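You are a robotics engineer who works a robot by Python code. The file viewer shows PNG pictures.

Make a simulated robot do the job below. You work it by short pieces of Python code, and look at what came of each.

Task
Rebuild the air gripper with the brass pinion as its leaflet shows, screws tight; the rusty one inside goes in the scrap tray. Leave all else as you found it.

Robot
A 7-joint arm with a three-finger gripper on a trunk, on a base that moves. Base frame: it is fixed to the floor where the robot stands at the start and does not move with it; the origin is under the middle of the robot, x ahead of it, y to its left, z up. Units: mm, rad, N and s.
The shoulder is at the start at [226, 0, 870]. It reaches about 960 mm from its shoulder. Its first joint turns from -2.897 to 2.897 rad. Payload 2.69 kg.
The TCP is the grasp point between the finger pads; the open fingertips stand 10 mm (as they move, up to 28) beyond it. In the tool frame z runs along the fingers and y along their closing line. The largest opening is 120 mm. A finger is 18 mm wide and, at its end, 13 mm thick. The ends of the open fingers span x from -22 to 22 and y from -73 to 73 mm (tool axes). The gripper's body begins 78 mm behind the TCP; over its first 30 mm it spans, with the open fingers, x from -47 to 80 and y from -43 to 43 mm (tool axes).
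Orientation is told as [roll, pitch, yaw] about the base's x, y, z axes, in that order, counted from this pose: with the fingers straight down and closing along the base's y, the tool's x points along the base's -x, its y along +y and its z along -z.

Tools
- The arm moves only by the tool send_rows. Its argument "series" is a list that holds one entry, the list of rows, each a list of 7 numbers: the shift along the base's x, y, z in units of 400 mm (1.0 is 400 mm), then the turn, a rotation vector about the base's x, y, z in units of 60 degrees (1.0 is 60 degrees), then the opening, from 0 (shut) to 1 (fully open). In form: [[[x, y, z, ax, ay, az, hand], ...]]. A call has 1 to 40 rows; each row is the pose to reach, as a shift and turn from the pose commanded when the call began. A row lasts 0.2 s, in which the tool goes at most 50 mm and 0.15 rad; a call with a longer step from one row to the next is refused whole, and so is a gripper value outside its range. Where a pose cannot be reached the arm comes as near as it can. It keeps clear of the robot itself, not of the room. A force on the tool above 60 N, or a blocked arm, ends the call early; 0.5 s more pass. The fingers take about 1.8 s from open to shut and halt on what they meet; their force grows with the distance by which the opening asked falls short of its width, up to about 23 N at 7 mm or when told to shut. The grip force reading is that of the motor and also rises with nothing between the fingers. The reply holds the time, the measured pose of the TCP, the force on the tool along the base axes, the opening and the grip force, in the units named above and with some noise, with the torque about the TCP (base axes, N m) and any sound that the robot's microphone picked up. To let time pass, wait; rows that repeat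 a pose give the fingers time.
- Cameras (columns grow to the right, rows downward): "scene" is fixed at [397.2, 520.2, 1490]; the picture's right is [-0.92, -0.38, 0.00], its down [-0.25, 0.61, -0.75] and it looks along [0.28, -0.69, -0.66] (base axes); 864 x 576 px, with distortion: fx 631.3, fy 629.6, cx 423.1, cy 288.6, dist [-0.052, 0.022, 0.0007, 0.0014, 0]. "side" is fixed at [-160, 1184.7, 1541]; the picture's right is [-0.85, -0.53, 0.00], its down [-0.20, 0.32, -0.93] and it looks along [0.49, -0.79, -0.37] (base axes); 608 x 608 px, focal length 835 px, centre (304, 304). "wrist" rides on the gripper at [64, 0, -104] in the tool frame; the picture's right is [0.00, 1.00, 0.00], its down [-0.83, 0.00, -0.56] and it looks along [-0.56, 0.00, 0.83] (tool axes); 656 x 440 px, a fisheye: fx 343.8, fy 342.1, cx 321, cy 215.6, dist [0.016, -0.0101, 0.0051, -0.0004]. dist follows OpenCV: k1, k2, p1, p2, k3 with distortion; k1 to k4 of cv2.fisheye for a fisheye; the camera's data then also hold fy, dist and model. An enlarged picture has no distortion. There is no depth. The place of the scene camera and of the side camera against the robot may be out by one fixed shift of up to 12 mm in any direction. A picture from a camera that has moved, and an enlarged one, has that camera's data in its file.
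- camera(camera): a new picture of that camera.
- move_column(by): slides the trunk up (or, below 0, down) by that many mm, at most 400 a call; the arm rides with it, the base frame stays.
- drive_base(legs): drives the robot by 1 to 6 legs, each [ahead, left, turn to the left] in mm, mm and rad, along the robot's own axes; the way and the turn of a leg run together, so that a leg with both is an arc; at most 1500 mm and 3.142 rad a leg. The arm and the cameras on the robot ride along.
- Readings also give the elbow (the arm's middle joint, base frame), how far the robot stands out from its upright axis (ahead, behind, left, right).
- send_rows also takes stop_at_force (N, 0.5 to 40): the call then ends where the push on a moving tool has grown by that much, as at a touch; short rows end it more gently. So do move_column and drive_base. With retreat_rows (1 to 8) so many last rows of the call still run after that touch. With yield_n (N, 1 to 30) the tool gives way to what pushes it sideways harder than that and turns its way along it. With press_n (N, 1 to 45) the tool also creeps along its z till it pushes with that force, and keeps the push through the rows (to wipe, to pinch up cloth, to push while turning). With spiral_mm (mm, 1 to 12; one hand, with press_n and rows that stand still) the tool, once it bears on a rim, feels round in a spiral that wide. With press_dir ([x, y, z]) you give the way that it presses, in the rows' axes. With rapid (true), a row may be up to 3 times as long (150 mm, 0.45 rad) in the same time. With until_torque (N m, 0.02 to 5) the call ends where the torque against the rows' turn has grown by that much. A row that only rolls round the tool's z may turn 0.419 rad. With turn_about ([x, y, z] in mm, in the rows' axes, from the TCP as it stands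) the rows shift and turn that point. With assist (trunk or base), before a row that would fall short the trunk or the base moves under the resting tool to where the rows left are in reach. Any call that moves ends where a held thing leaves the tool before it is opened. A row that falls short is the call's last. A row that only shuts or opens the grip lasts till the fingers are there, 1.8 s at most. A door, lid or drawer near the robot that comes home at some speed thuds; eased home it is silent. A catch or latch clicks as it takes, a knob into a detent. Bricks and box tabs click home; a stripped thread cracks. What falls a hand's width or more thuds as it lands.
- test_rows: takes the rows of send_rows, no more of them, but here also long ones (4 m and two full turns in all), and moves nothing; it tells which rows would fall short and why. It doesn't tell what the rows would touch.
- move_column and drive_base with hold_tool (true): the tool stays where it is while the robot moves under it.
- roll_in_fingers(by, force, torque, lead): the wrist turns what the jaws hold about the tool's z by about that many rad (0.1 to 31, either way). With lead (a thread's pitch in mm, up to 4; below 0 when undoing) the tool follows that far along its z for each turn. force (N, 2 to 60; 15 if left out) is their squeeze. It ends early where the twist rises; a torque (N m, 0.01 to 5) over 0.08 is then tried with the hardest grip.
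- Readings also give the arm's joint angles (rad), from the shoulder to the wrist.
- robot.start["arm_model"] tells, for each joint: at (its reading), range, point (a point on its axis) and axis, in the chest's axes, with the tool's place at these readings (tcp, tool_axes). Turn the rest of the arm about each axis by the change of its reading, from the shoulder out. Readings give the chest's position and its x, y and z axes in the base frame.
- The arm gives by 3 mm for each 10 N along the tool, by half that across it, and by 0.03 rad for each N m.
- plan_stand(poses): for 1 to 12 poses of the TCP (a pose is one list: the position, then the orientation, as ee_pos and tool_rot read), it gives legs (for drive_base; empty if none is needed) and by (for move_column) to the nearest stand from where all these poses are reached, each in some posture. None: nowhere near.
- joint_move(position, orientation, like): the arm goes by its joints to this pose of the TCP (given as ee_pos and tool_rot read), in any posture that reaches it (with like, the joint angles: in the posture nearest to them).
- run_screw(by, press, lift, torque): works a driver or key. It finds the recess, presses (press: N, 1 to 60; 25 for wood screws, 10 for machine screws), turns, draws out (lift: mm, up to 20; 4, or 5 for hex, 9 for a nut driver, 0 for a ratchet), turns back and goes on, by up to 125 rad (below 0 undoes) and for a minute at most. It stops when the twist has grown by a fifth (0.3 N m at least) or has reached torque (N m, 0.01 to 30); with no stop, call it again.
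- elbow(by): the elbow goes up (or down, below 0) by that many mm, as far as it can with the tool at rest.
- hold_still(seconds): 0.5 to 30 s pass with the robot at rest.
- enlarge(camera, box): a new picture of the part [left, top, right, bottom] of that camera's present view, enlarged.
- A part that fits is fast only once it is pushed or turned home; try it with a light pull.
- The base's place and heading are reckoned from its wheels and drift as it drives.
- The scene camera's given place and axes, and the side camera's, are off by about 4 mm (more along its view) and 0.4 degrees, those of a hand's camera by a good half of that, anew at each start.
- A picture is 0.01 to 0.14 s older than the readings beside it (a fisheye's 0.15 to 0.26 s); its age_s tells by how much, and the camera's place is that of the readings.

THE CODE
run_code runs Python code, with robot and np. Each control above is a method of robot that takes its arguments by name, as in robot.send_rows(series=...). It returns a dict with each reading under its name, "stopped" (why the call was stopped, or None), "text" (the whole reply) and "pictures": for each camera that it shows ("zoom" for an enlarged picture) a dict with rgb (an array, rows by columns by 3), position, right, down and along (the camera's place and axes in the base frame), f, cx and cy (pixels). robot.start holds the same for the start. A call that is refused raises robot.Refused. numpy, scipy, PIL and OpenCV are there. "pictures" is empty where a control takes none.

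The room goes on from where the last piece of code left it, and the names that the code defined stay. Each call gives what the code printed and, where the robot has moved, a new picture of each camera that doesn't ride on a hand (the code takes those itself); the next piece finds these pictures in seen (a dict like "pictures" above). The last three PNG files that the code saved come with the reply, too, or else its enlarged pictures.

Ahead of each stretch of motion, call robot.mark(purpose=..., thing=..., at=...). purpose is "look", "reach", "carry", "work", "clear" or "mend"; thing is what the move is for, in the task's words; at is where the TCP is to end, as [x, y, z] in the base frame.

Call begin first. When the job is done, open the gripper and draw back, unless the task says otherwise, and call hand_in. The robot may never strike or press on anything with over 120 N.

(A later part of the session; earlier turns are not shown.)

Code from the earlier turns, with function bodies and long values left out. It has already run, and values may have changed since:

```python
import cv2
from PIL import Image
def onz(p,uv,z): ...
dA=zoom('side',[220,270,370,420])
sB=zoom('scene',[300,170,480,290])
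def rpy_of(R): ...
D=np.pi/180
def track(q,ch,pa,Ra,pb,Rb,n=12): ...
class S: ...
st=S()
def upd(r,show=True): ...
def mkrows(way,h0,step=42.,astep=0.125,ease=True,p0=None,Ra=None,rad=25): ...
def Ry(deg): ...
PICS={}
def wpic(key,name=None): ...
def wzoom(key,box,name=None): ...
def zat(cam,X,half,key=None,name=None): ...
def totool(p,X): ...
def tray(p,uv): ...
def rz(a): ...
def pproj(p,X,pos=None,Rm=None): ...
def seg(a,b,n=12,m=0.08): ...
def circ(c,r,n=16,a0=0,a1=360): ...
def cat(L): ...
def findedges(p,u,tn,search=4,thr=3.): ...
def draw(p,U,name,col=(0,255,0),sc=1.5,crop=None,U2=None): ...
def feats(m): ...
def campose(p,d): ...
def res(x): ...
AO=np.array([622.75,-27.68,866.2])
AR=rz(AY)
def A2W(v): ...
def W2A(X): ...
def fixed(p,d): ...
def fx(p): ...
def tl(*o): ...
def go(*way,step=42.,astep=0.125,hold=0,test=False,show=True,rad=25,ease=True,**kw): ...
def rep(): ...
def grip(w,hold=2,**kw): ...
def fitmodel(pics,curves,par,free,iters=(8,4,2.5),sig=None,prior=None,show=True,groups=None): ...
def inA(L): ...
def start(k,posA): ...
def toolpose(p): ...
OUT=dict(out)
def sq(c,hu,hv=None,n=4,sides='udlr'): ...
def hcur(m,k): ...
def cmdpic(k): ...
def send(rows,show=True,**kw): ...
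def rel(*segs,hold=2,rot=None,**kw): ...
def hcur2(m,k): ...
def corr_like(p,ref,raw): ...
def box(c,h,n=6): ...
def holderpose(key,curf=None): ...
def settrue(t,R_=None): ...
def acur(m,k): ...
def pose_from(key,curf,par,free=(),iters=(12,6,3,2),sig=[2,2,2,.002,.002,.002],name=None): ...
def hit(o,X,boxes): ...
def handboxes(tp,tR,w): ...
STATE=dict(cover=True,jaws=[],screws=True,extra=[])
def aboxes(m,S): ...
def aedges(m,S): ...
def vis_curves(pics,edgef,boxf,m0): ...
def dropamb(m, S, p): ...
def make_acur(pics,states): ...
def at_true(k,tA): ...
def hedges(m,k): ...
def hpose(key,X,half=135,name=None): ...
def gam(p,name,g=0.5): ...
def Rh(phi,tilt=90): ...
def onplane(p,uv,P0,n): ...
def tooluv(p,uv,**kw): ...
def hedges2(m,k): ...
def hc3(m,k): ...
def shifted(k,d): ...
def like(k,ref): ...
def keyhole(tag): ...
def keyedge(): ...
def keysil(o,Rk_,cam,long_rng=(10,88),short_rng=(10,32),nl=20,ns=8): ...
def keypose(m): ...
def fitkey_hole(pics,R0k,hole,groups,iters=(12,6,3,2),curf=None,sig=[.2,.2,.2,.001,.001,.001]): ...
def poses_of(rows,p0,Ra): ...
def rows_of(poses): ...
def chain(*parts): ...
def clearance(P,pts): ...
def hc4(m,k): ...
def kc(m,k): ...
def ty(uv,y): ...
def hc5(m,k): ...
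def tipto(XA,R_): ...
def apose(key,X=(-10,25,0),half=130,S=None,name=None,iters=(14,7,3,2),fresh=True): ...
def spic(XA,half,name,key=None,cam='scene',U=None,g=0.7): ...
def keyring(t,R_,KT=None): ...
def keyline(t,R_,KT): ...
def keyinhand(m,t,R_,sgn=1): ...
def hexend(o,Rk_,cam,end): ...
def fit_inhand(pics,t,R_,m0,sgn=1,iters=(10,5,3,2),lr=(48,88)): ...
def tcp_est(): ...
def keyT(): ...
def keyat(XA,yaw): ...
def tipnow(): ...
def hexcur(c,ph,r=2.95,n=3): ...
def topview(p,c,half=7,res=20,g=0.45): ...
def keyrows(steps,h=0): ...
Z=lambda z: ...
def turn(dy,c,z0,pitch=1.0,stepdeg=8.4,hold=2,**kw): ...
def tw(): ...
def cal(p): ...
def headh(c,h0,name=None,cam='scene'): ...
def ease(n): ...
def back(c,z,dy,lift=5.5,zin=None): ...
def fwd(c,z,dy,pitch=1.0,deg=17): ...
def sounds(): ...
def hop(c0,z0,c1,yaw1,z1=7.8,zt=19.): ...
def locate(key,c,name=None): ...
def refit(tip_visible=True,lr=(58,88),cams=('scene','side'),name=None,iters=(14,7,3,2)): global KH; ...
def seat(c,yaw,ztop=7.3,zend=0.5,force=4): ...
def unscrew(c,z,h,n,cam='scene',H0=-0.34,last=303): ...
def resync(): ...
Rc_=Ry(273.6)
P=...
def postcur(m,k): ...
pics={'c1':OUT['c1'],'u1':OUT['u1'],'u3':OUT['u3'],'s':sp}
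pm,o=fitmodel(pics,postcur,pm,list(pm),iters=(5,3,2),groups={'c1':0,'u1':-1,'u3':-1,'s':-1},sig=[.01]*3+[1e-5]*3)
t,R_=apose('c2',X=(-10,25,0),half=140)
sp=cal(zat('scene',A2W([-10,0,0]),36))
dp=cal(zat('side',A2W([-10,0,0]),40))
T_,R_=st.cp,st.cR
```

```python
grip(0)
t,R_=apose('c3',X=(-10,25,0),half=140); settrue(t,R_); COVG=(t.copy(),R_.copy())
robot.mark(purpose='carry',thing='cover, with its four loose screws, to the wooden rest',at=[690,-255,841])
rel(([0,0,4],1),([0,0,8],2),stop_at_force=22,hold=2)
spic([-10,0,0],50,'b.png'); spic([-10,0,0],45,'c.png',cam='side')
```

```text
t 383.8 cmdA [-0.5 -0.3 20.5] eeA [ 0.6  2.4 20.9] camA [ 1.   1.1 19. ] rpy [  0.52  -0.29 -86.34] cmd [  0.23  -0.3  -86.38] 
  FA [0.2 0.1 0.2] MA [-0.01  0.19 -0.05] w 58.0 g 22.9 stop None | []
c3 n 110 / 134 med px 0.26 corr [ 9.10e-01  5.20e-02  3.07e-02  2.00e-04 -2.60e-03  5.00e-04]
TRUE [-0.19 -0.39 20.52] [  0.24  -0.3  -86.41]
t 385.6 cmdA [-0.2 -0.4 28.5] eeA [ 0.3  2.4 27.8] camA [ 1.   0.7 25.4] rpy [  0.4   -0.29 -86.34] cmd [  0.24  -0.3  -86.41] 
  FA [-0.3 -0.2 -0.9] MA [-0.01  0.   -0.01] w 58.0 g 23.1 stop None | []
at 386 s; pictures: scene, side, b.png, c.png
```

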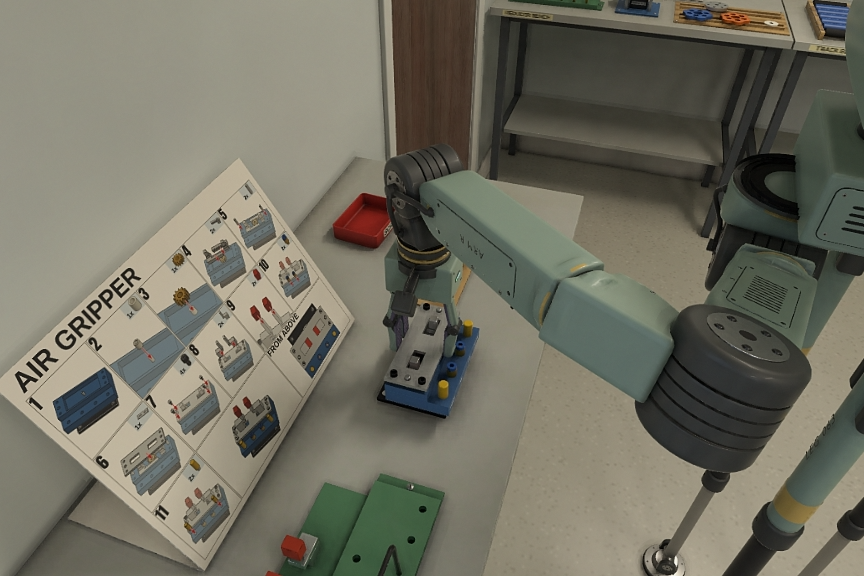

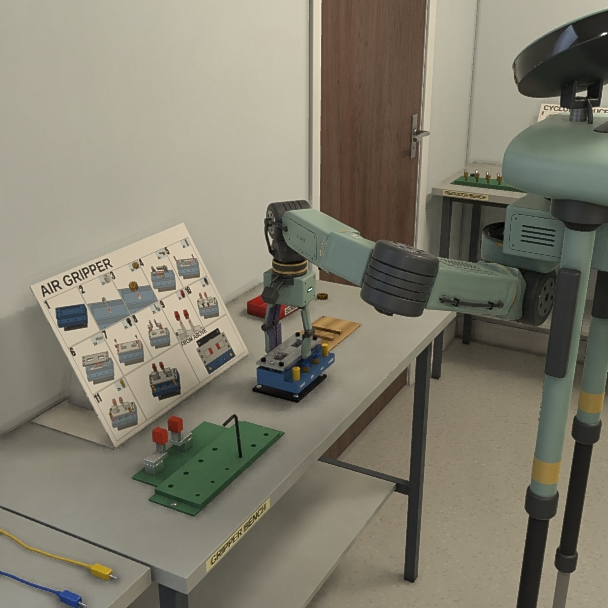

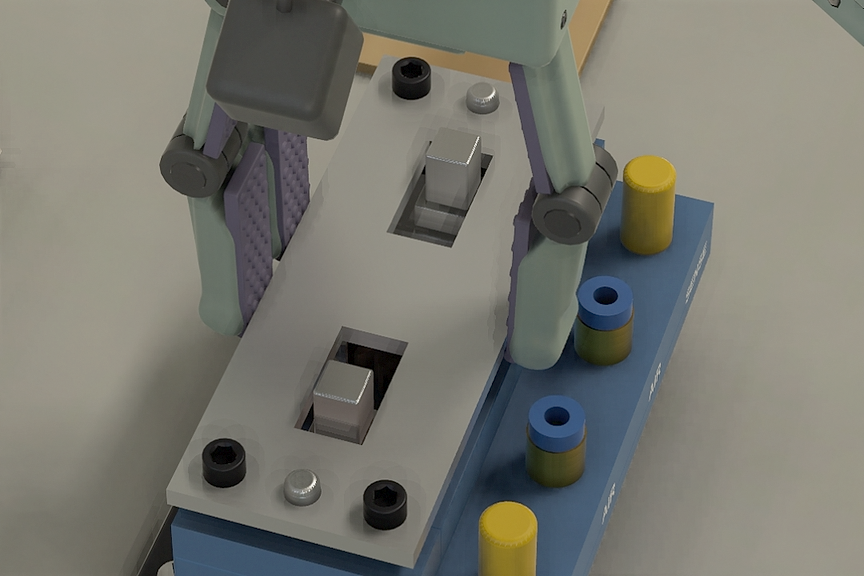

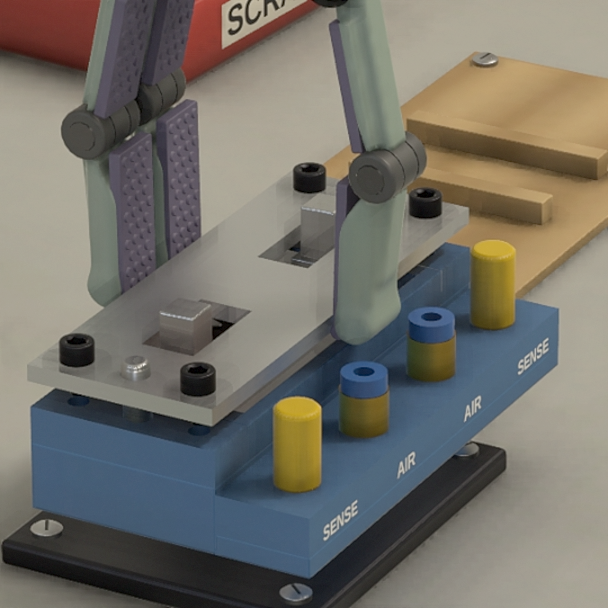

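```python
sB_=cal(sB); dA_=cal(dA); PICS['k1']
for nm,su_,du_ in (('far rail +u far corner',(603,402),(378,226)),('far rail -u far corner',(787,439),(493,246)),('far rail -u near',(782,452),(488,250)),('near rail -u far',(755,507),(461,272)),('near rail -u near',(751,520),(456,276)),('board corner',(625,300),(416,186))):
    print(nm,tl((sB_,su_),(dA_,du_)))
print([W2A(onz(sB_,uv,812.2)).round(1) for uv in [(603,402),(597,415),(787,439),(782,452),(567,468),(561,481),(755,507),(751,520)]])
rel(([0,0,12],3),([0,0,26],7),hold=0,stop_at_force=10)
go((A2W([5,-60,62]),None),(A2W([54,-228,40]),None),(A2W([54,-228,0]),None),step=28,hold=2)
wpic('c4','a.png'); spic([50,-228,-50],60,'b.png'); spic([0,0,0],45,'c.png',key='open_s')
```

```text
far rail +u far corner (array([  87.3, -263.3,  -59.7]), [0.7, 0.7])
far rail -u far corner (array([  15.9, -259.8,  -55.7]), [0.2, 0.2])
far rail -u near (array([  15.1, -251.5,  -54.8]), [0.1, 0.1])
near rail -u far (array([  15.9, -220.6,  -55.8]), [0.1, 0.1])
near rail -u near (array([  15. , -212.2,  -54.7]), [0.2, 0.2])
board corner (array([ 100.6, -332.9,  -64.5]), [0.5, 0.5])
[array([  84.6, -257.3,  -54. ]), array([  84.3, -249.4,  -54. ]), array([  15.2, -258. ,  -54. ]), array([  14.9, -250.4,  -54. ]), array([  84.8, -217.6,  -54. ]), array([  84.4, -210.1,  -54. ]), array([  15.5, -218.3,  -54. ]), array([  14.8, -211.2,  -54. ])]
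t 387.5 cmdA [-0.2 -0.4 54.5] eeA [ 2.   1.8 55.2] camA [ 2.4  1.1 54.5] rpy [  0.52  -0.29 -86.34] cmd [  0.24  -0.3  -86.41] 
  FA [ 0.1 -0.2 -1.2] MA [ 0.02 -0.   -0.02] w 58.0 g 22.3 stop None | []
t 390.3 cmdA [  54. -228.   -0.] eeA [  54.9 -226.5   -0.3] camA [  57.2 -227.6   -0.9] rpy [  0.46  -0.4  -86.29] cmd [  0.24  -0.3  -86.41] 
  FA [-0.3 -0.3 -1. ] MA [0. 0. 0.] w 58.0 g 22.1 stop None | []
at 390 s; pictures: scene, side, a.png, b.png, c.png
```

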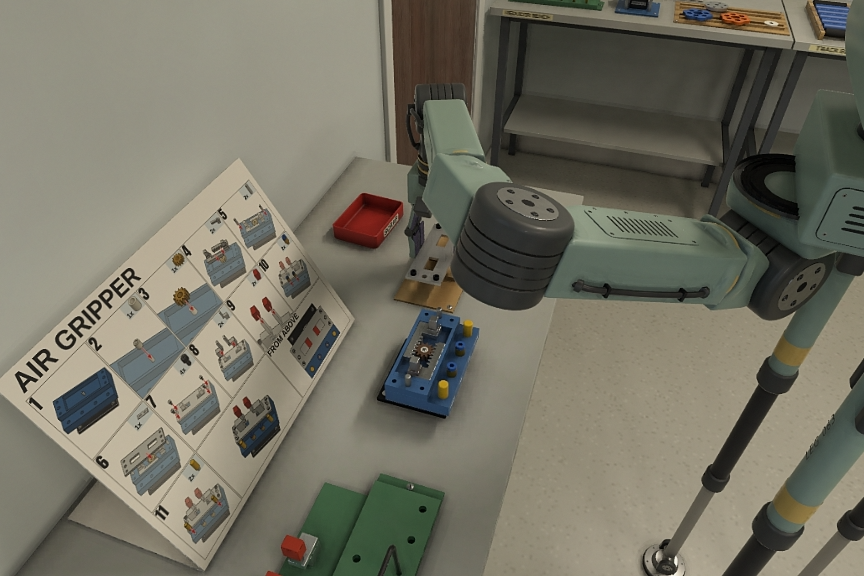

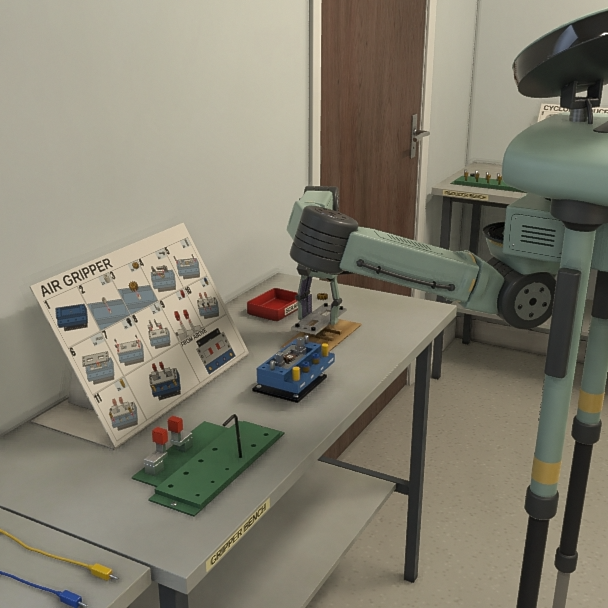

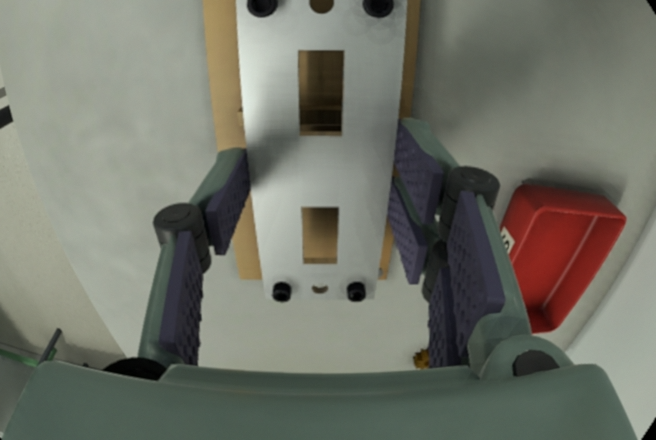

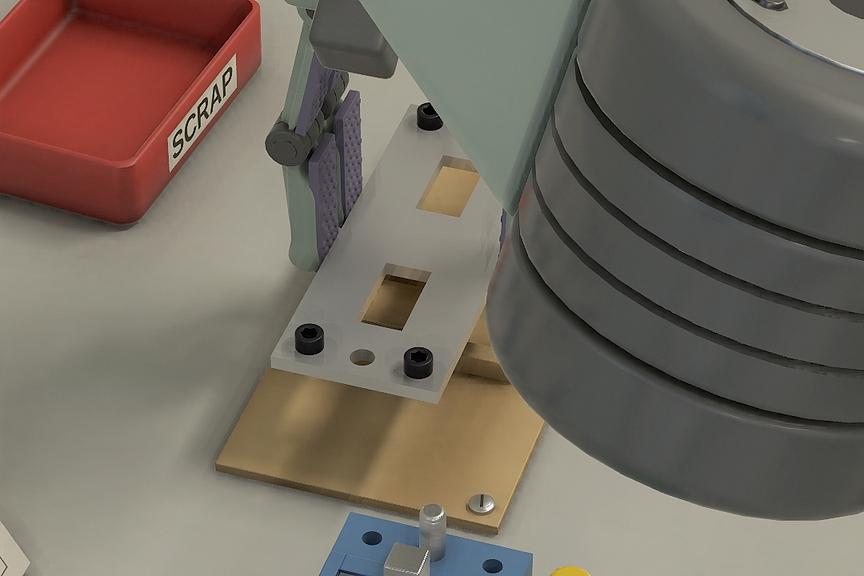

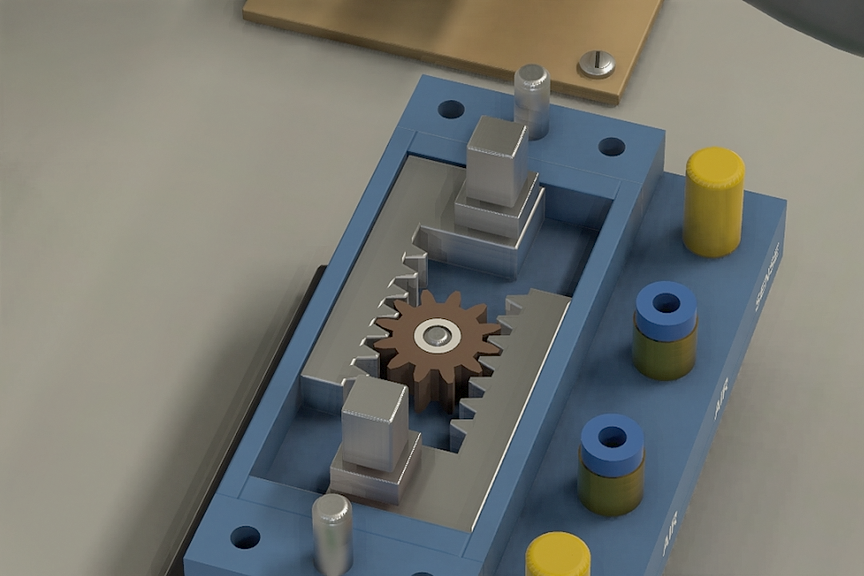

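```python
sp=cal(zat('scene',A2W([50,-228,-50]),60)); cA=W2A(onz(sp,(272,358),AO[2]-20.5)); cB=W2A(onz(sp,(439,393),AO[2]-20.5)); print(cA,cB)
ctr=(cA+cB)/2-[0,75,0]; d=np.array([58,-235.5,0])-[ctr[0],ctr[1],0]; print(d)
rel((d+[0,0,-18],6),(d+[0,0,-25],3.5),hold=0)
rel(([0,0,-9],1.0),stop_at_force=3,hold=0)
spic([50,-228,-50],60,'b.png'); spic([50,-228,-50],45,'c.png',cam='side'); wpic('c5','a.png')
```

```text
[  82.72838364 -151.91654576  -20.5       ] [  25.03400555 -152.68365323  -20.5       ]
[ 4.11880541 -8.1999005   0.        ]
t 391.8 cmdA [  58.1 -236.2  -25. ] eeA [  58.5 -234.   -25.2] camA [  60.6 -234.   -26.1] rpy [  0.4   -0.23 -86.29] cmd [  0.24  -0.3  -86.41] 
  FA [ 0.1  0.3 -1.1] MA [ 0.01 -0.    0.01] w 58.0 g 22.4 stop None | []
t 393.6 cmdA [  59.1 -234.2  -29.5] eeA [  59.  -234.2  -28.7] camA [  59.3 -234.1  -30.3] rpy [  0.4   -0.23 -86.29] cmd [  0.4   -0.23 -86.29] 
  FA [-0.3  0.2 -0.4] MA [-0.02 -0.01  0.02] w 58.0 g 22.2 stop stopped in row 6: the force on the tool changed by as much as was asked; the commanded pose now lies on the row's line, as far along as the tool got | ["stopped in row 6: the force on the tool changed by as much as was asked; the commanded pose now lies on the row's line, as far along as the tool got"]
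at 394 s; pictures: scene, side, b.png, c.png, a.png
```

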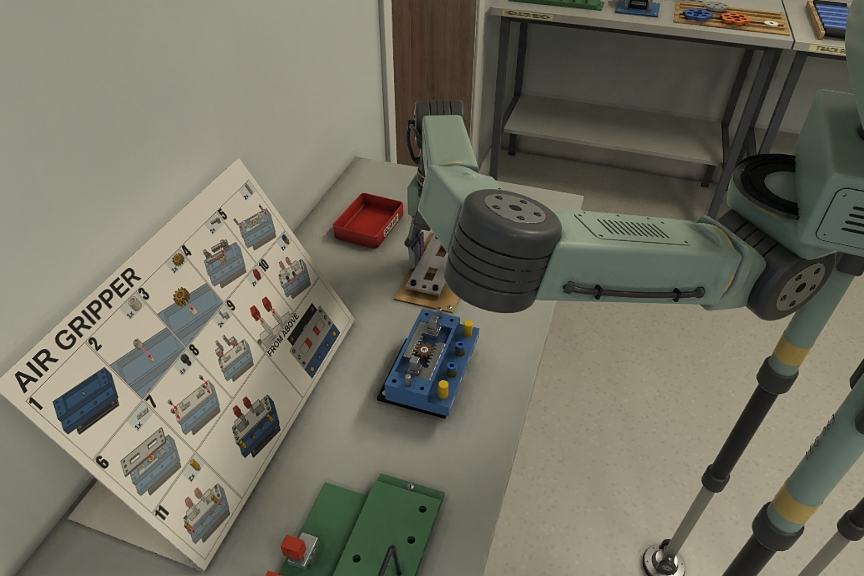

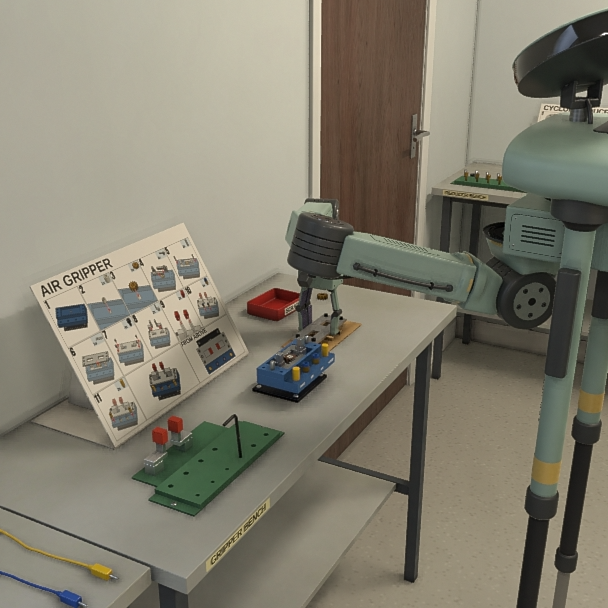

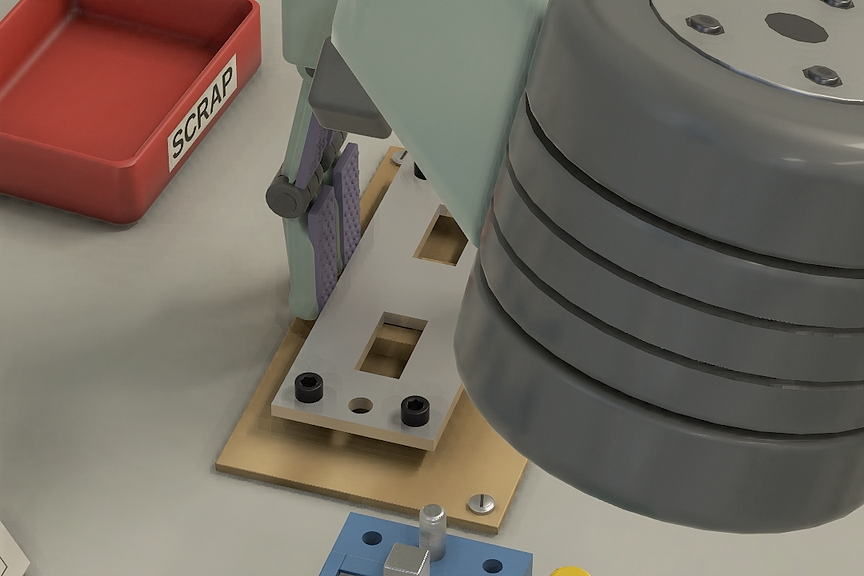

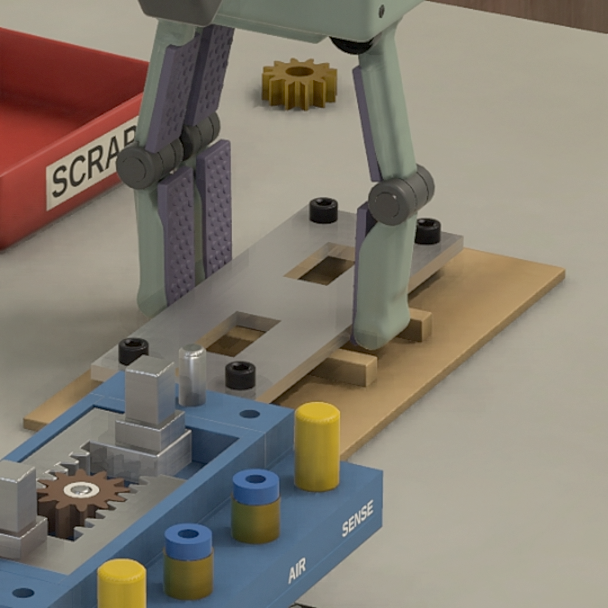

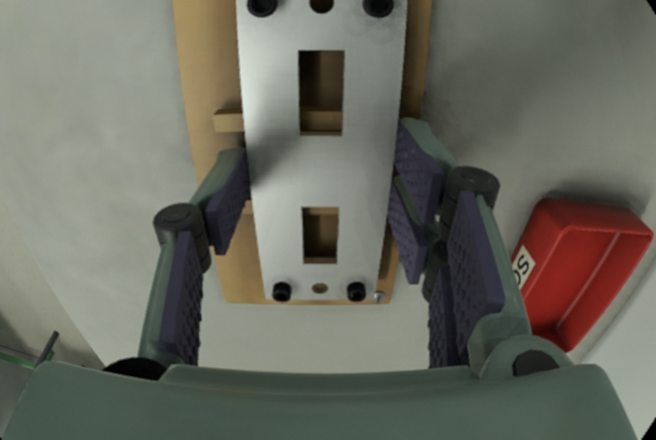

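```python
COVR=(np.array(A2W([58.1,-236.2,-29.6])),st.cR.copy()); st.cp=COVR[0].copy()
robot.mark(purpose='clear',thing='cover',at=list(A2W([58,-236,30])))
grip(70,hold=0)
robot.mark(purpose='reach',thing='right rack',at=list(A2W([0,-33.5,30])))
go((A2W([58,-236,15]),None,70),(A2W([30,-130,80]),Rc_,50),(A2W([0,-33.5,80]),Rc_,30),(A2W([0,-33.5,58]),Rc_,26),hold=2)
STATE.update(cover=False,screws=False)
t,R_=apose('o1',X=(-10,5,-5),half=125,name='a.png'); settrue(t,R_)
gam(zat('wrist',A2W([0,0,-6]),55,'o1z'),'b.png',0.7)
```

```text
t 394.1 cmdA [  58.1 -236.2  -29.6] eeA [  59.  -234.2  -28.7] camA [  59.2 -234.4  -30.2] rpy [  0.34  -0.4  -86.29] cmd [  0.4   -0.23 -86.29] 
  FA [ 0.1 -0.2  0.6] MA [-0.03  0.    0.02] w 69.8 g 0.0 stop None | []
t 396.6 cmdA [ -0.  -33.5  58. ] eeA [  1.3 -31.1  58.8] camA [  2.  -32.   57.5] rpy [ 6.000e-02  0.000e+00 -8.623e+01] cmd [  0.    0.  -86.4] 
  FA [ 0.2 -0.  -0.1] MA [ 0.02 -0.02  0.02] w 26.4 g 0.0 stop None | []
o1 n 130 / 184 med px 0.16 corr [-1.2910e-01  2.0480e-01  1.2577e+00  7.0000e-04 -1.0000e-03  2.0000e-03]
TRUE [ -0.26 -33.22  59.22] [ 6.000e-02  4.000e-02 -8.637e+01]
at 397 s; pictures: scene, side, a.png, b.png
```

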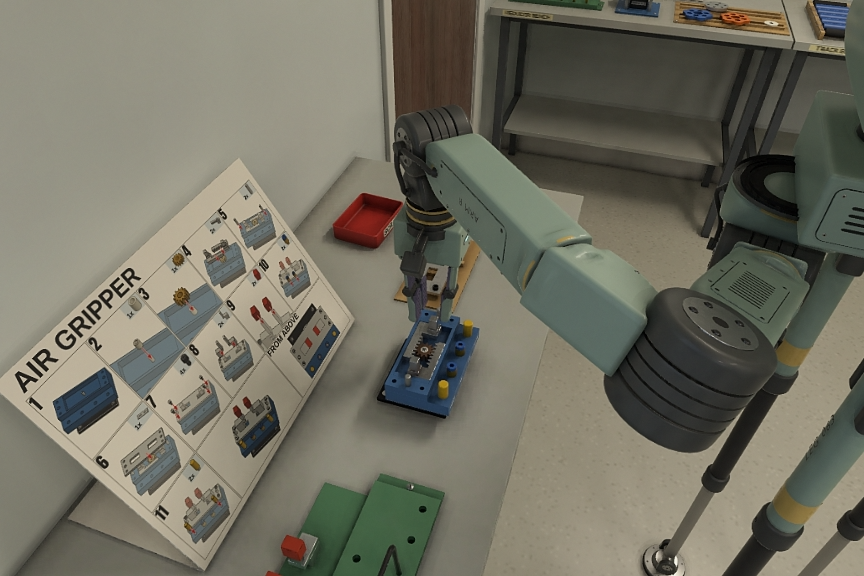

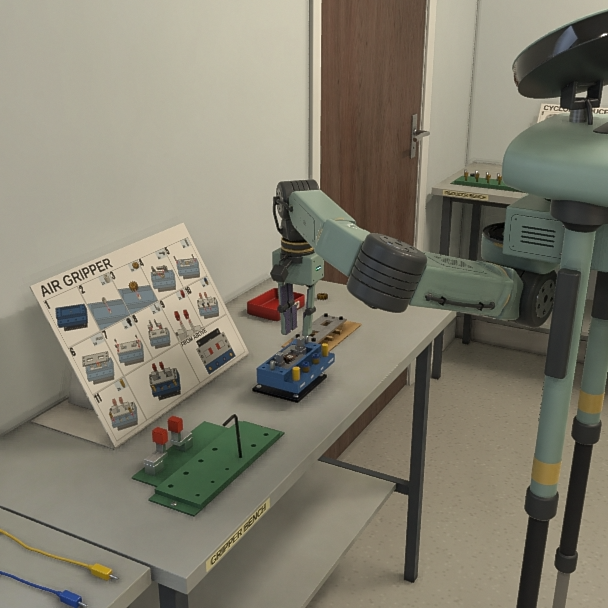

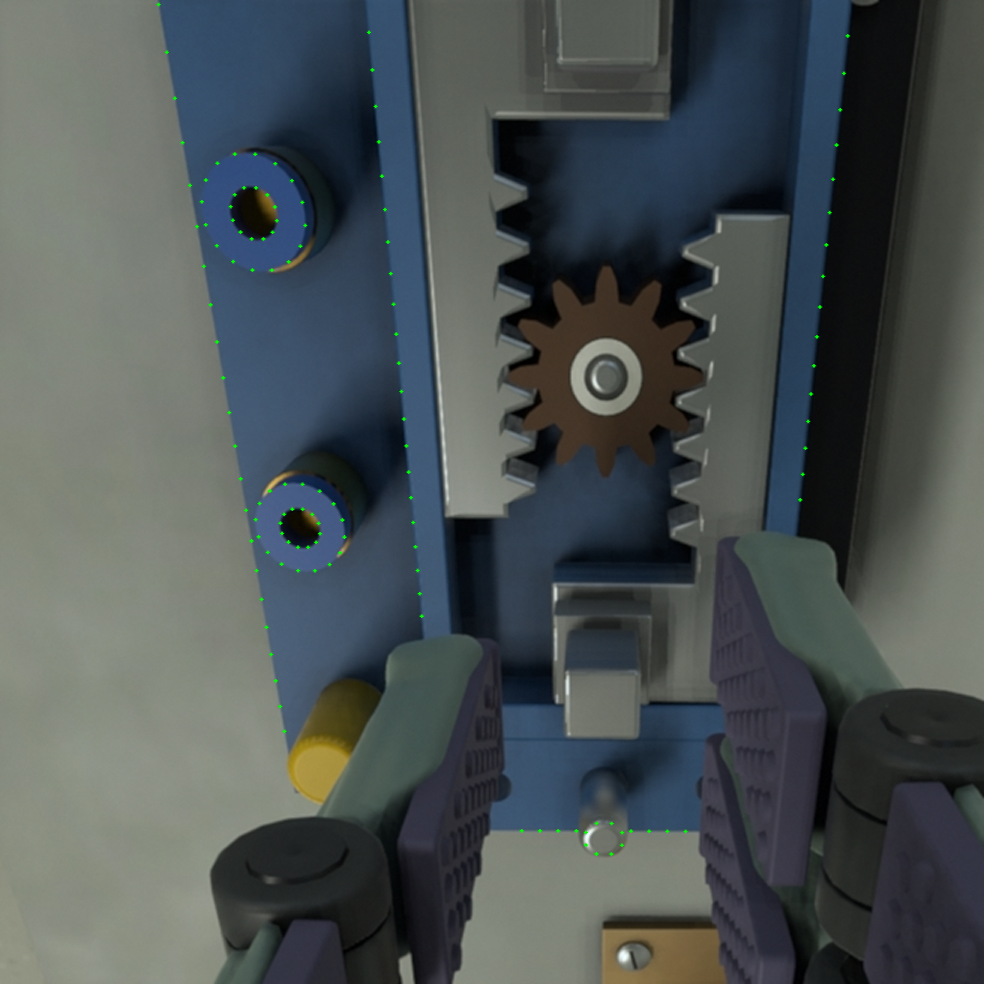

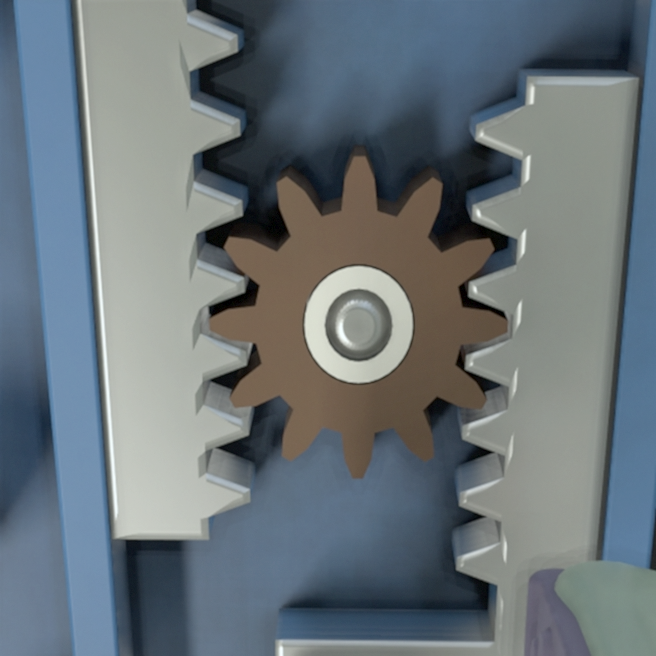

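```python
wo=OUT['o1']; wz=like('o1z',wo); so=cal(zat('scene',A2W([0,0,-5]),32,'o1s'))
def top(p,c,hu,hv,res=10,g=0.7,name=None):
    su=np.linspace(hu,-hu,int(2*hu*res)+1); sv=np.linspace(-hv,hv,int(2*hv*res)+1); U,V=np.meshgrid(su,sv)
    X=np.c_[U.ravel()+c[0],V.ravel()+c[1],np.full(U.size,c[2])]@AR.T+AO; uv=pproj(p,X).astype(np.float32)
    im=cv2.remap(np.asarray(p['rgb']).astype(np.uint8),uv[:,0].reshape(U.shape),uv[:,1].reshape(U.shape),cv2.INTER_CUBIC)
    im=(255*(im/255.)**g).astype(np.uint8)
    if name: Image.fromarray(im).save(name)
    return im
op=cal(PICS['open_s'])
print('pin top',tl((wz,(358,326)),(op,(437,334))))
print('R rack end +u',tl((wo,(789/1.5,218/1.5)),(op,(302,375))),'L rack end -u',tl((wo,(447/1.5,516/1.5)),(op,(572,296))))
print('R arm corner',tl((wo,(553/1.5,583/1.5)),(op,(517,250))))
def gear(c,ph,ra=13.9,rb=9.7,wa=0.45,wb=1.55,n=2):
    L=[]
    for i in range(12):
        R_=rz((ph+30*i)*D)
        for s_ in(1,-1): L.append(seg(np.array(c)+R_@[12.0,s_*1.18,0],np.array(c)+R_@[ra-0.3,s_*(wa+0.1),0],n,.1))
    return L
def icur(m,k):
    L=[circ([0,0,m['gz']],m['br'],20)]
    for s_ in(1,-1): L+=[seg([s_*m['pu'],-25,-5.1],[s_*m['pu'],25,-5.1],12)]
    L+=[seg([-20,-m['pv'],-5.1],[-10,-m['pv'],-5.1],5)]
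    if k=='op': L+=[seg([8,m['pv'],-5.1],[20,m['pv'],-5.1],5)]
    return inA(L)
im=dict(gz=-6,br=5.,pu=23.2,pv=48.5)
im,o=fitmodel({'wo':wo,'op':op},icur,im,list(im),iters=(6,3,2),groups={'wo':0,'op':-1},sig=[.01]*3+[1e-5]*3)
draw(o['wo'],o['wo']['U'],'a.png'); draw(o['op'],o['op']['U'],'b.png')
top(wz,[0,0,im['gz']],26,24,res=16,name='c.png');
```

```text
pin top (array([ 0. , -0. , -5.8]), [0.1, 0.1])
R rack end +u (array([23.9, 19.5, -6.8]), [0.1, 0.1]) L rack end -u (array([-23.9, -19.6,  -5.6]), [0.1, 0.1])
R arm corner (array([ -8.1, -30.4,  -7. ]), [0.0, 0.0])
wo n 47 / 49 med px 0.21 corr [ 0.0094  0.0018 -0.0009 -0.      0.     -0.    ]
op n 53 / 54 med px 0.18 corr 
{'gz': -6.145, 'br': 5.007, 'pu': 23.722, 'pv': 50.35}
at 397 s; pictures: a.png, b.png, c.png
```

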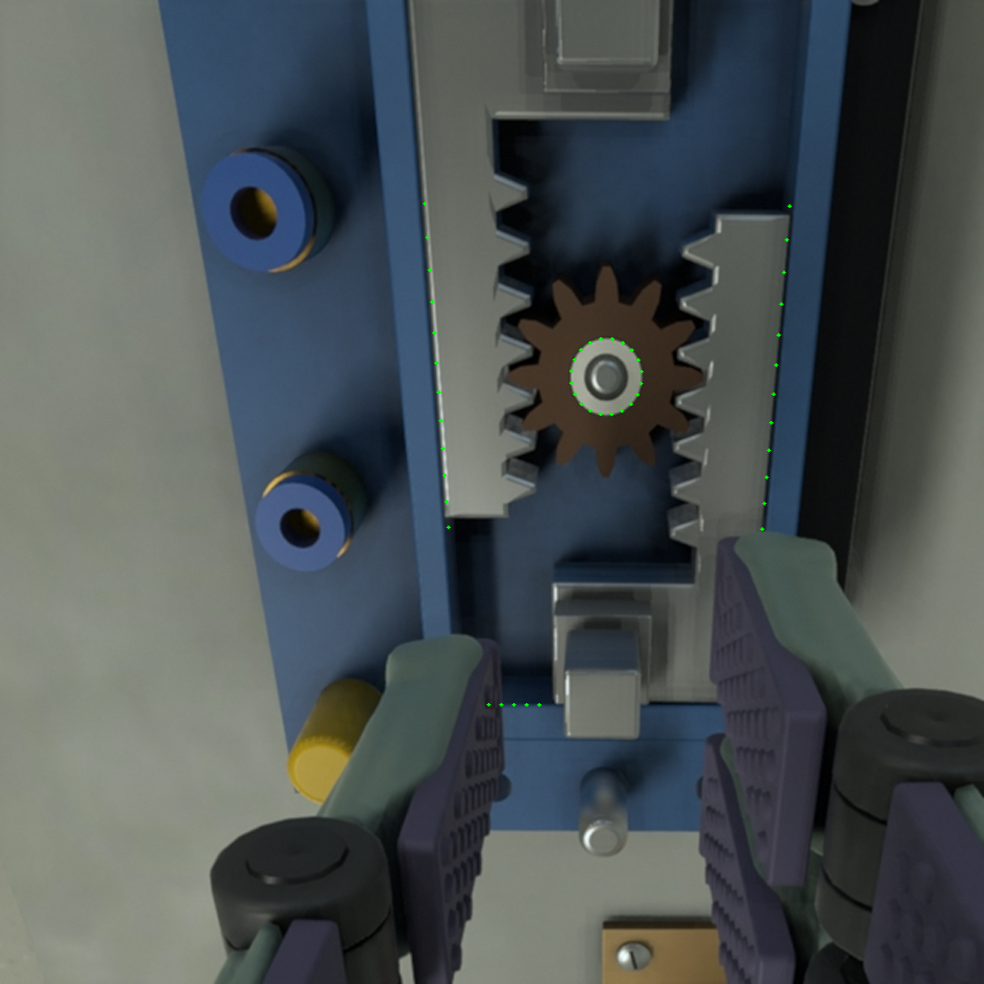

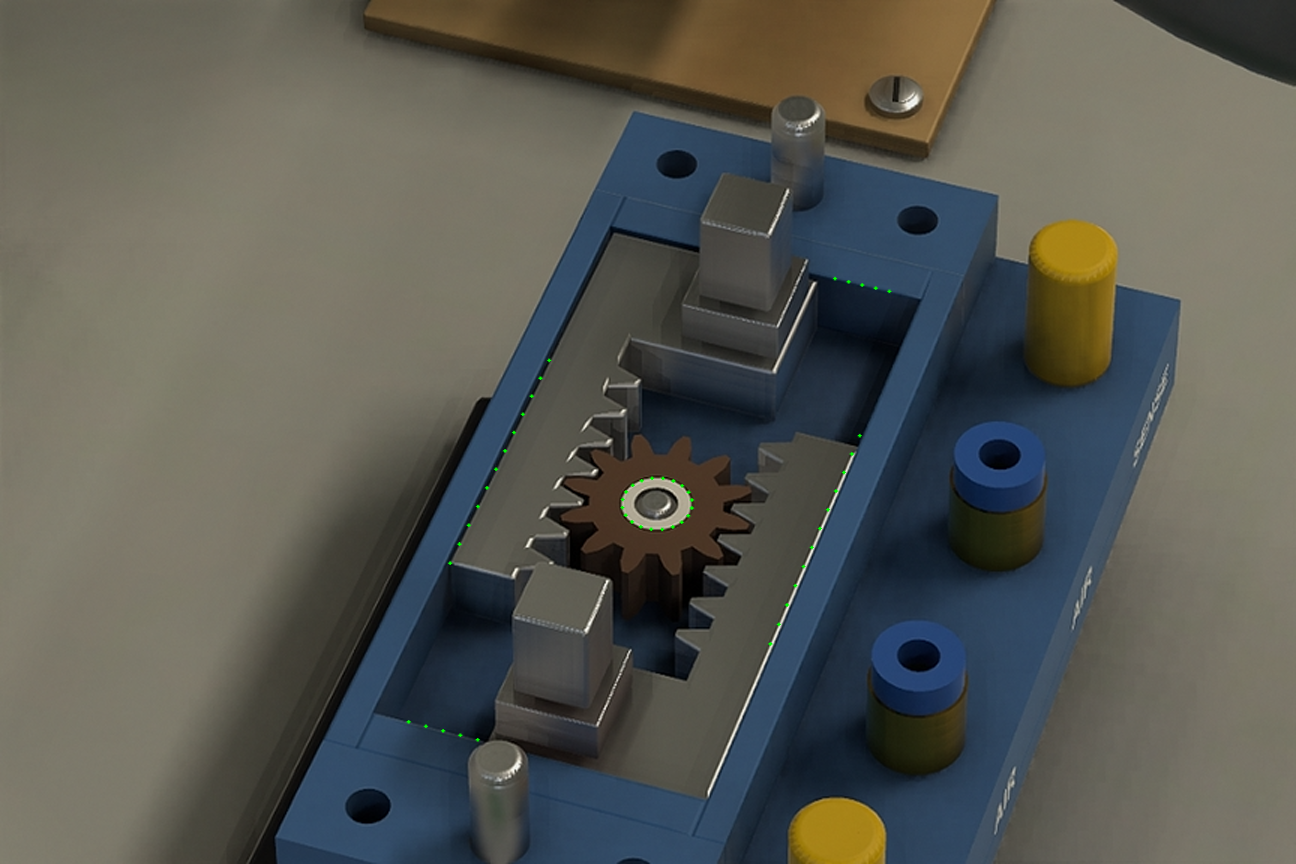

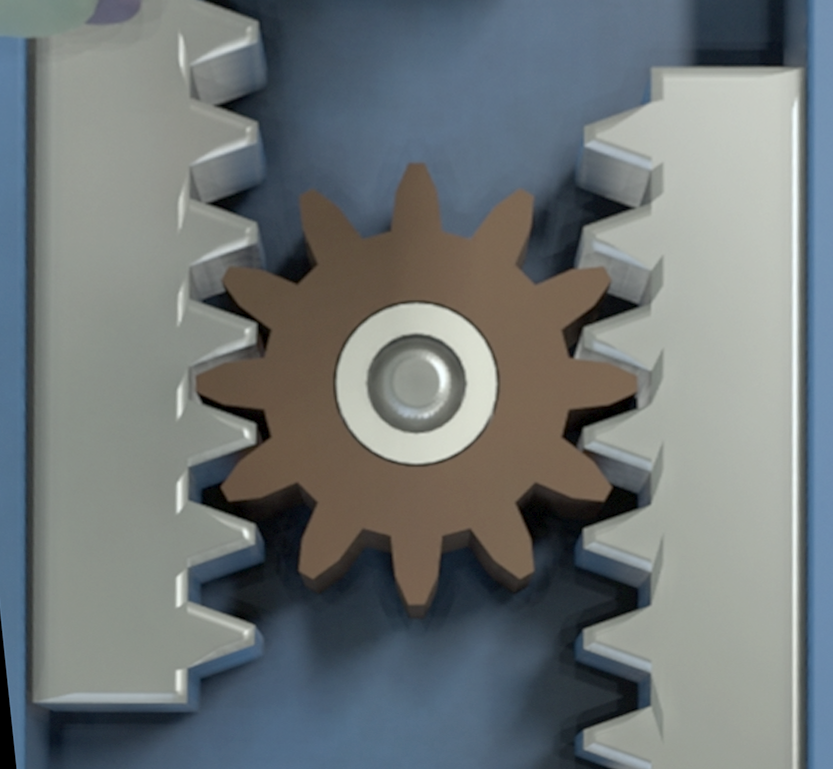

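```python
import inspect
print(W2A(st.cp), st.yaw, st.w, st.h, STATE)
```

```text
[ -0.2644291  -33.22129721  59.22124627] 273.6 26.4 26.0 {'cover': False, 'jaws': [], 'screws': False, 'extra': []}
at 397 s; pictures: none, as the robot has not moved
```

```python
p=wpic('r0','a.png')
spic((0,0,0),90,'b.png')
```

```text
at 397 s; pictures: a.png, b.png
```

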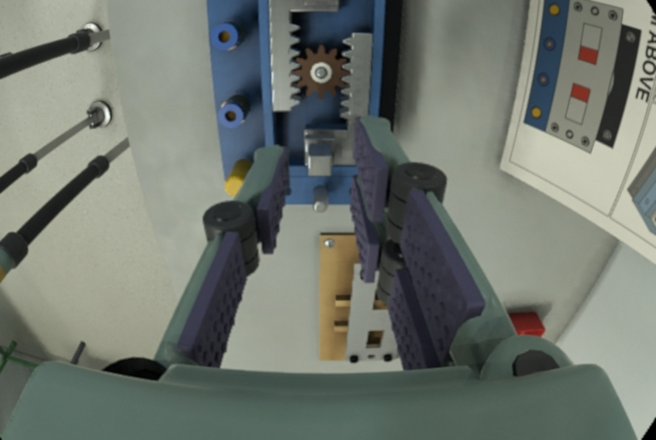

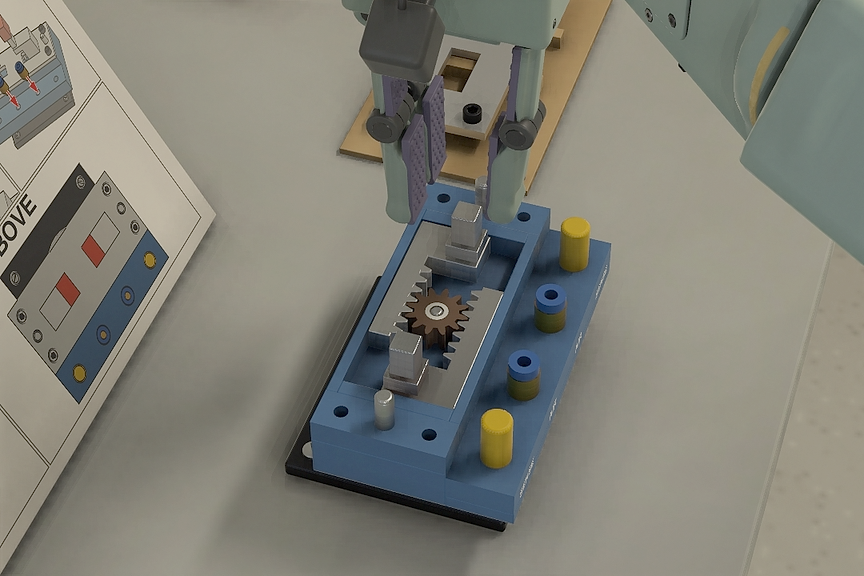

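```python
p=robot.camera(camera='scene')['pictures']['scene']; gam(p,'a.png',0.8)
p=robot.camera(camera='side')['pictures']['side']; gam(p,'b.png',0.8)
```

```text
at 397 s; pictures: a.png, b.png
```

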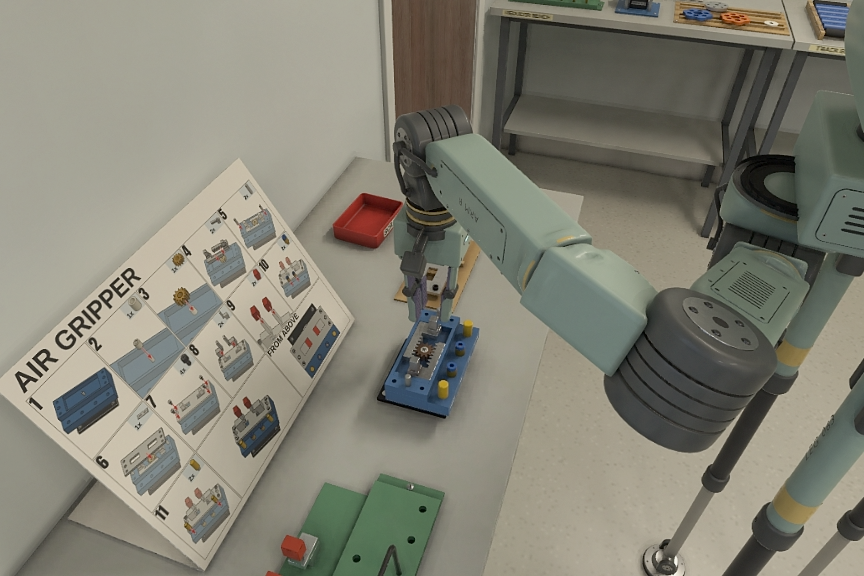

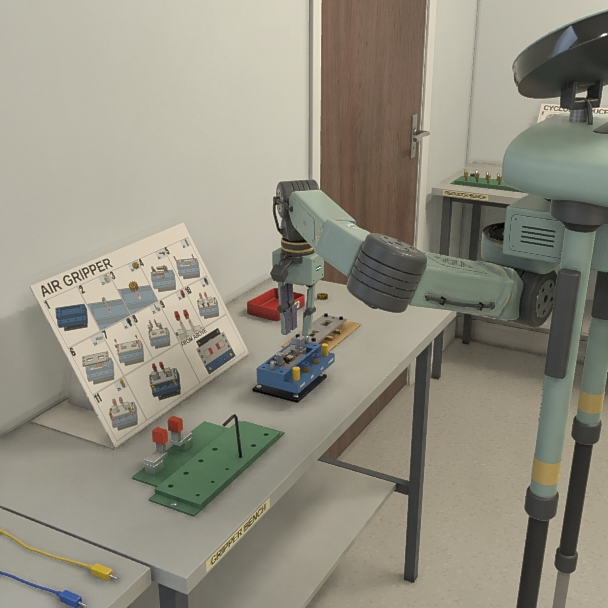

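```python
robot.mark(purpose='reach',thing='right rack',at=[float(x) for x in A2W((-0.15,-33.5,30))])
d=np.array((-0.15,-33.5,30.))-W2A(st.cp)
rel((d*0.6,9),(d,5),hold=1,stop_at_force=5)
grip(0,hold=2)
t,R_=apose('rr_g',X=(0,-10,-5),half=130,name='a.png')
spic((0,-20,0),60,'b.png')
```

```text
t 398.4 cmdA [ -0.1 -33.5  30. ] eeA [  1.5 -32.2  29. ] camA [  1.3 -32.4  29.7] rpy [ 6.000e-02  6.000e-02 -8.623e+01] cmd [ 6.000e-02  4.000e-02 -8.637e+01] 
  FA [ 0.3 -0.6 -0.4] MA [-0.05 -0.01  0.02] w 26.4 g 0.1 stop None | []
t 399.8 cmdA [ -0.1 -33.5  30. ] eeA [  1.3 -32.1  29. ] camA [  1.1 -32.4  29.7] rpy [ 0.000e+00  6.000e-02 -8.623e+01] cmd [ 6.000e-02  4.000e-02 -8.637e+01] 
  FA [-0.6  0.2 -0.1] MA [-0.03  0.03  0.  ] w 11.2 g 23.4 stop None | []
rr_g n 112 / 169 med px 0.15 corr [ 3.656e-01 -6.665e-01 -1.111e-01 -1.000e-04 -2.000e-04  9.000e-04]
TRUE [  0.09 -34.16  29.86] [ 2.000e-02  8.000e-02 -8.633e+01]
at 400 s; pictures: scene, side, a.png, b.png
```

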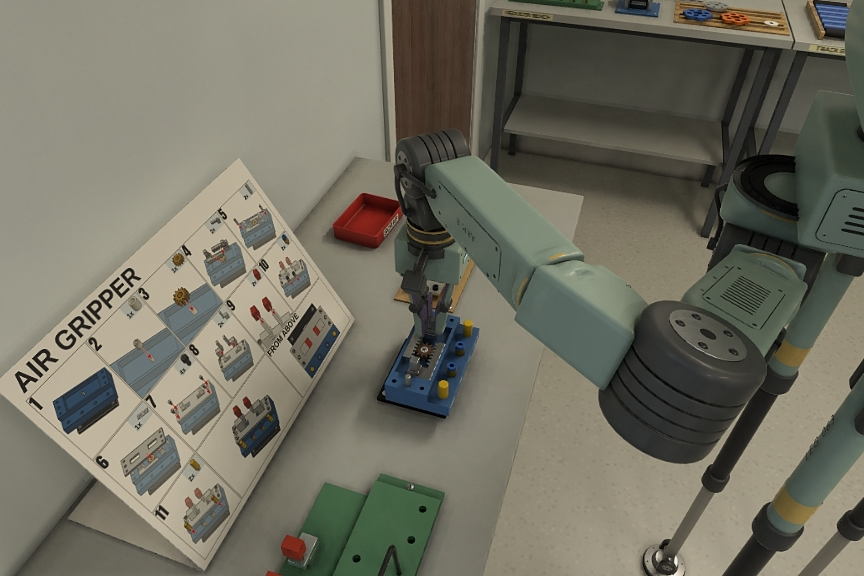

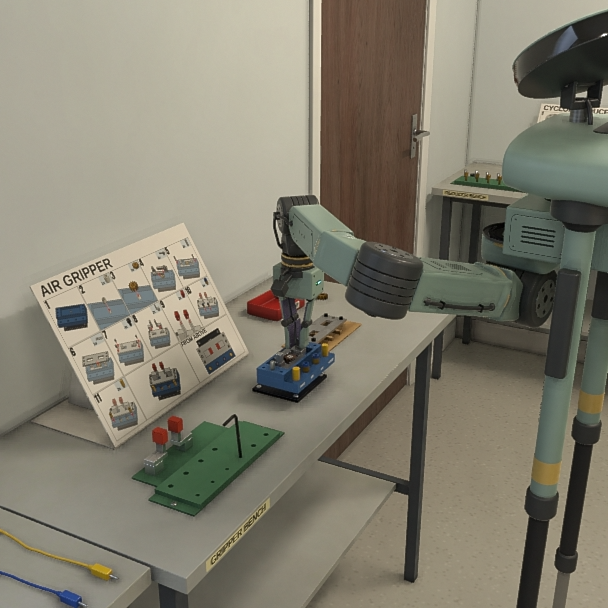

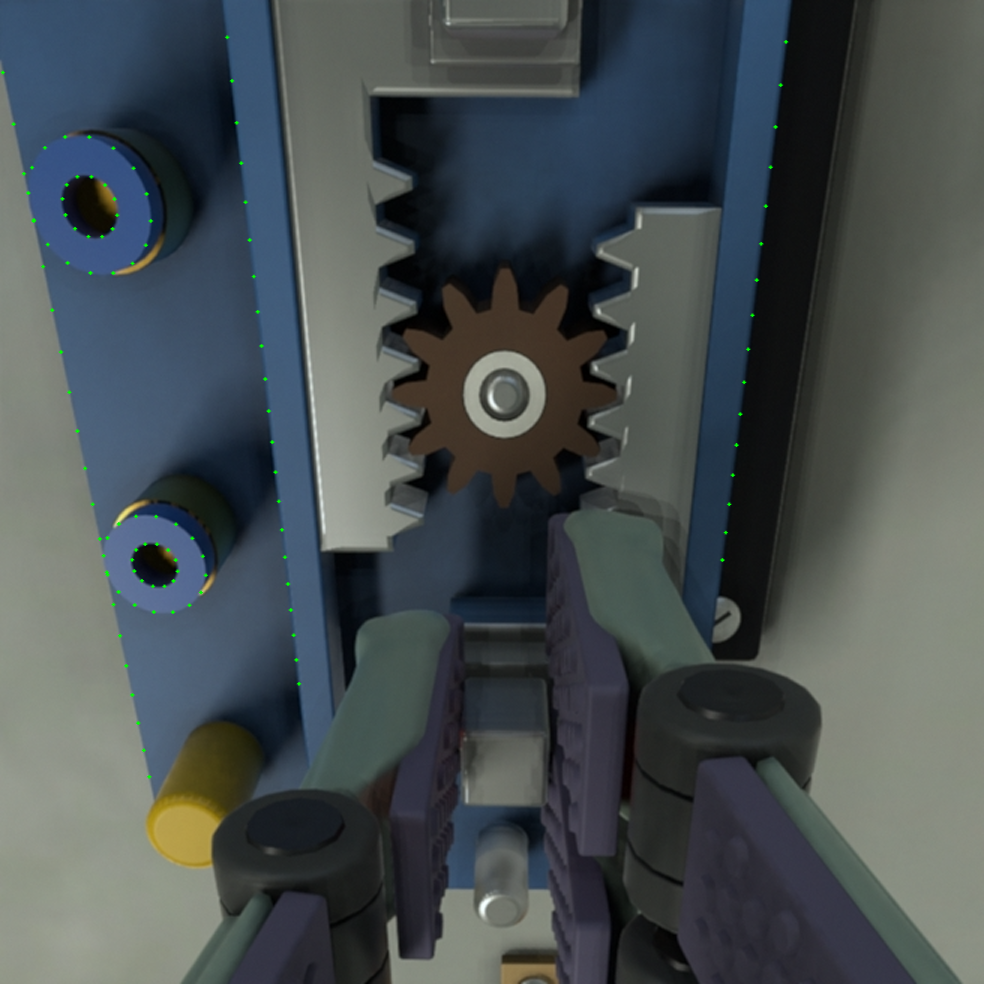

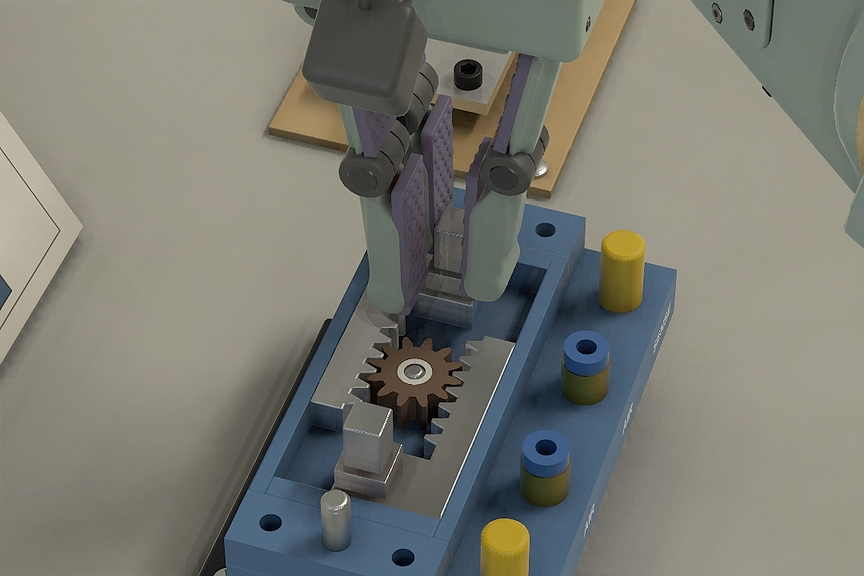

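```python
settrue(t,R_); RRG=(t.copy(),R_.copy())
robot.mark(purpose='carry',thing='right rack',at=[float(x) for x in A2W((78,-59,-19))])
rel(((0,0,12),4),((0,0,22),5),hold=1,stop_at_force=8)
t,R_=apose('rr_up',X=(0,-10,-5),half=130,name='a.png')
spic((0,-20,0),60,'b.png')
```

```text
t 401.2 cmdA [  0.1 -34.2  51.9] eeA [  1.2 -32.1  51.7] camA [  2.5 -32.9  50.4] rpy [ 6.000e-02  6.000e-02 -8.623e+01] cmd [ 2.000e-02  8.000e-02 -8.633e+01] 
  FA [-0.1  0.7 -1. ] MA [0.   0.02 0.01] w 11.2 g 22.5 stop None | []
rr_up n 126 / 180 med px 0.21 corr [ 3.1300e-01  5.7540e-01 -2.5427e+00 -6.0000e-04 -3.0000e-04  5.0000e-04]
TRUE [  0.3  -33.49  49.25] [ 1.000e-02  1.100e-01 -8.628e+01]
at 401 s; pictures: scene, side, a.png, b.png
```

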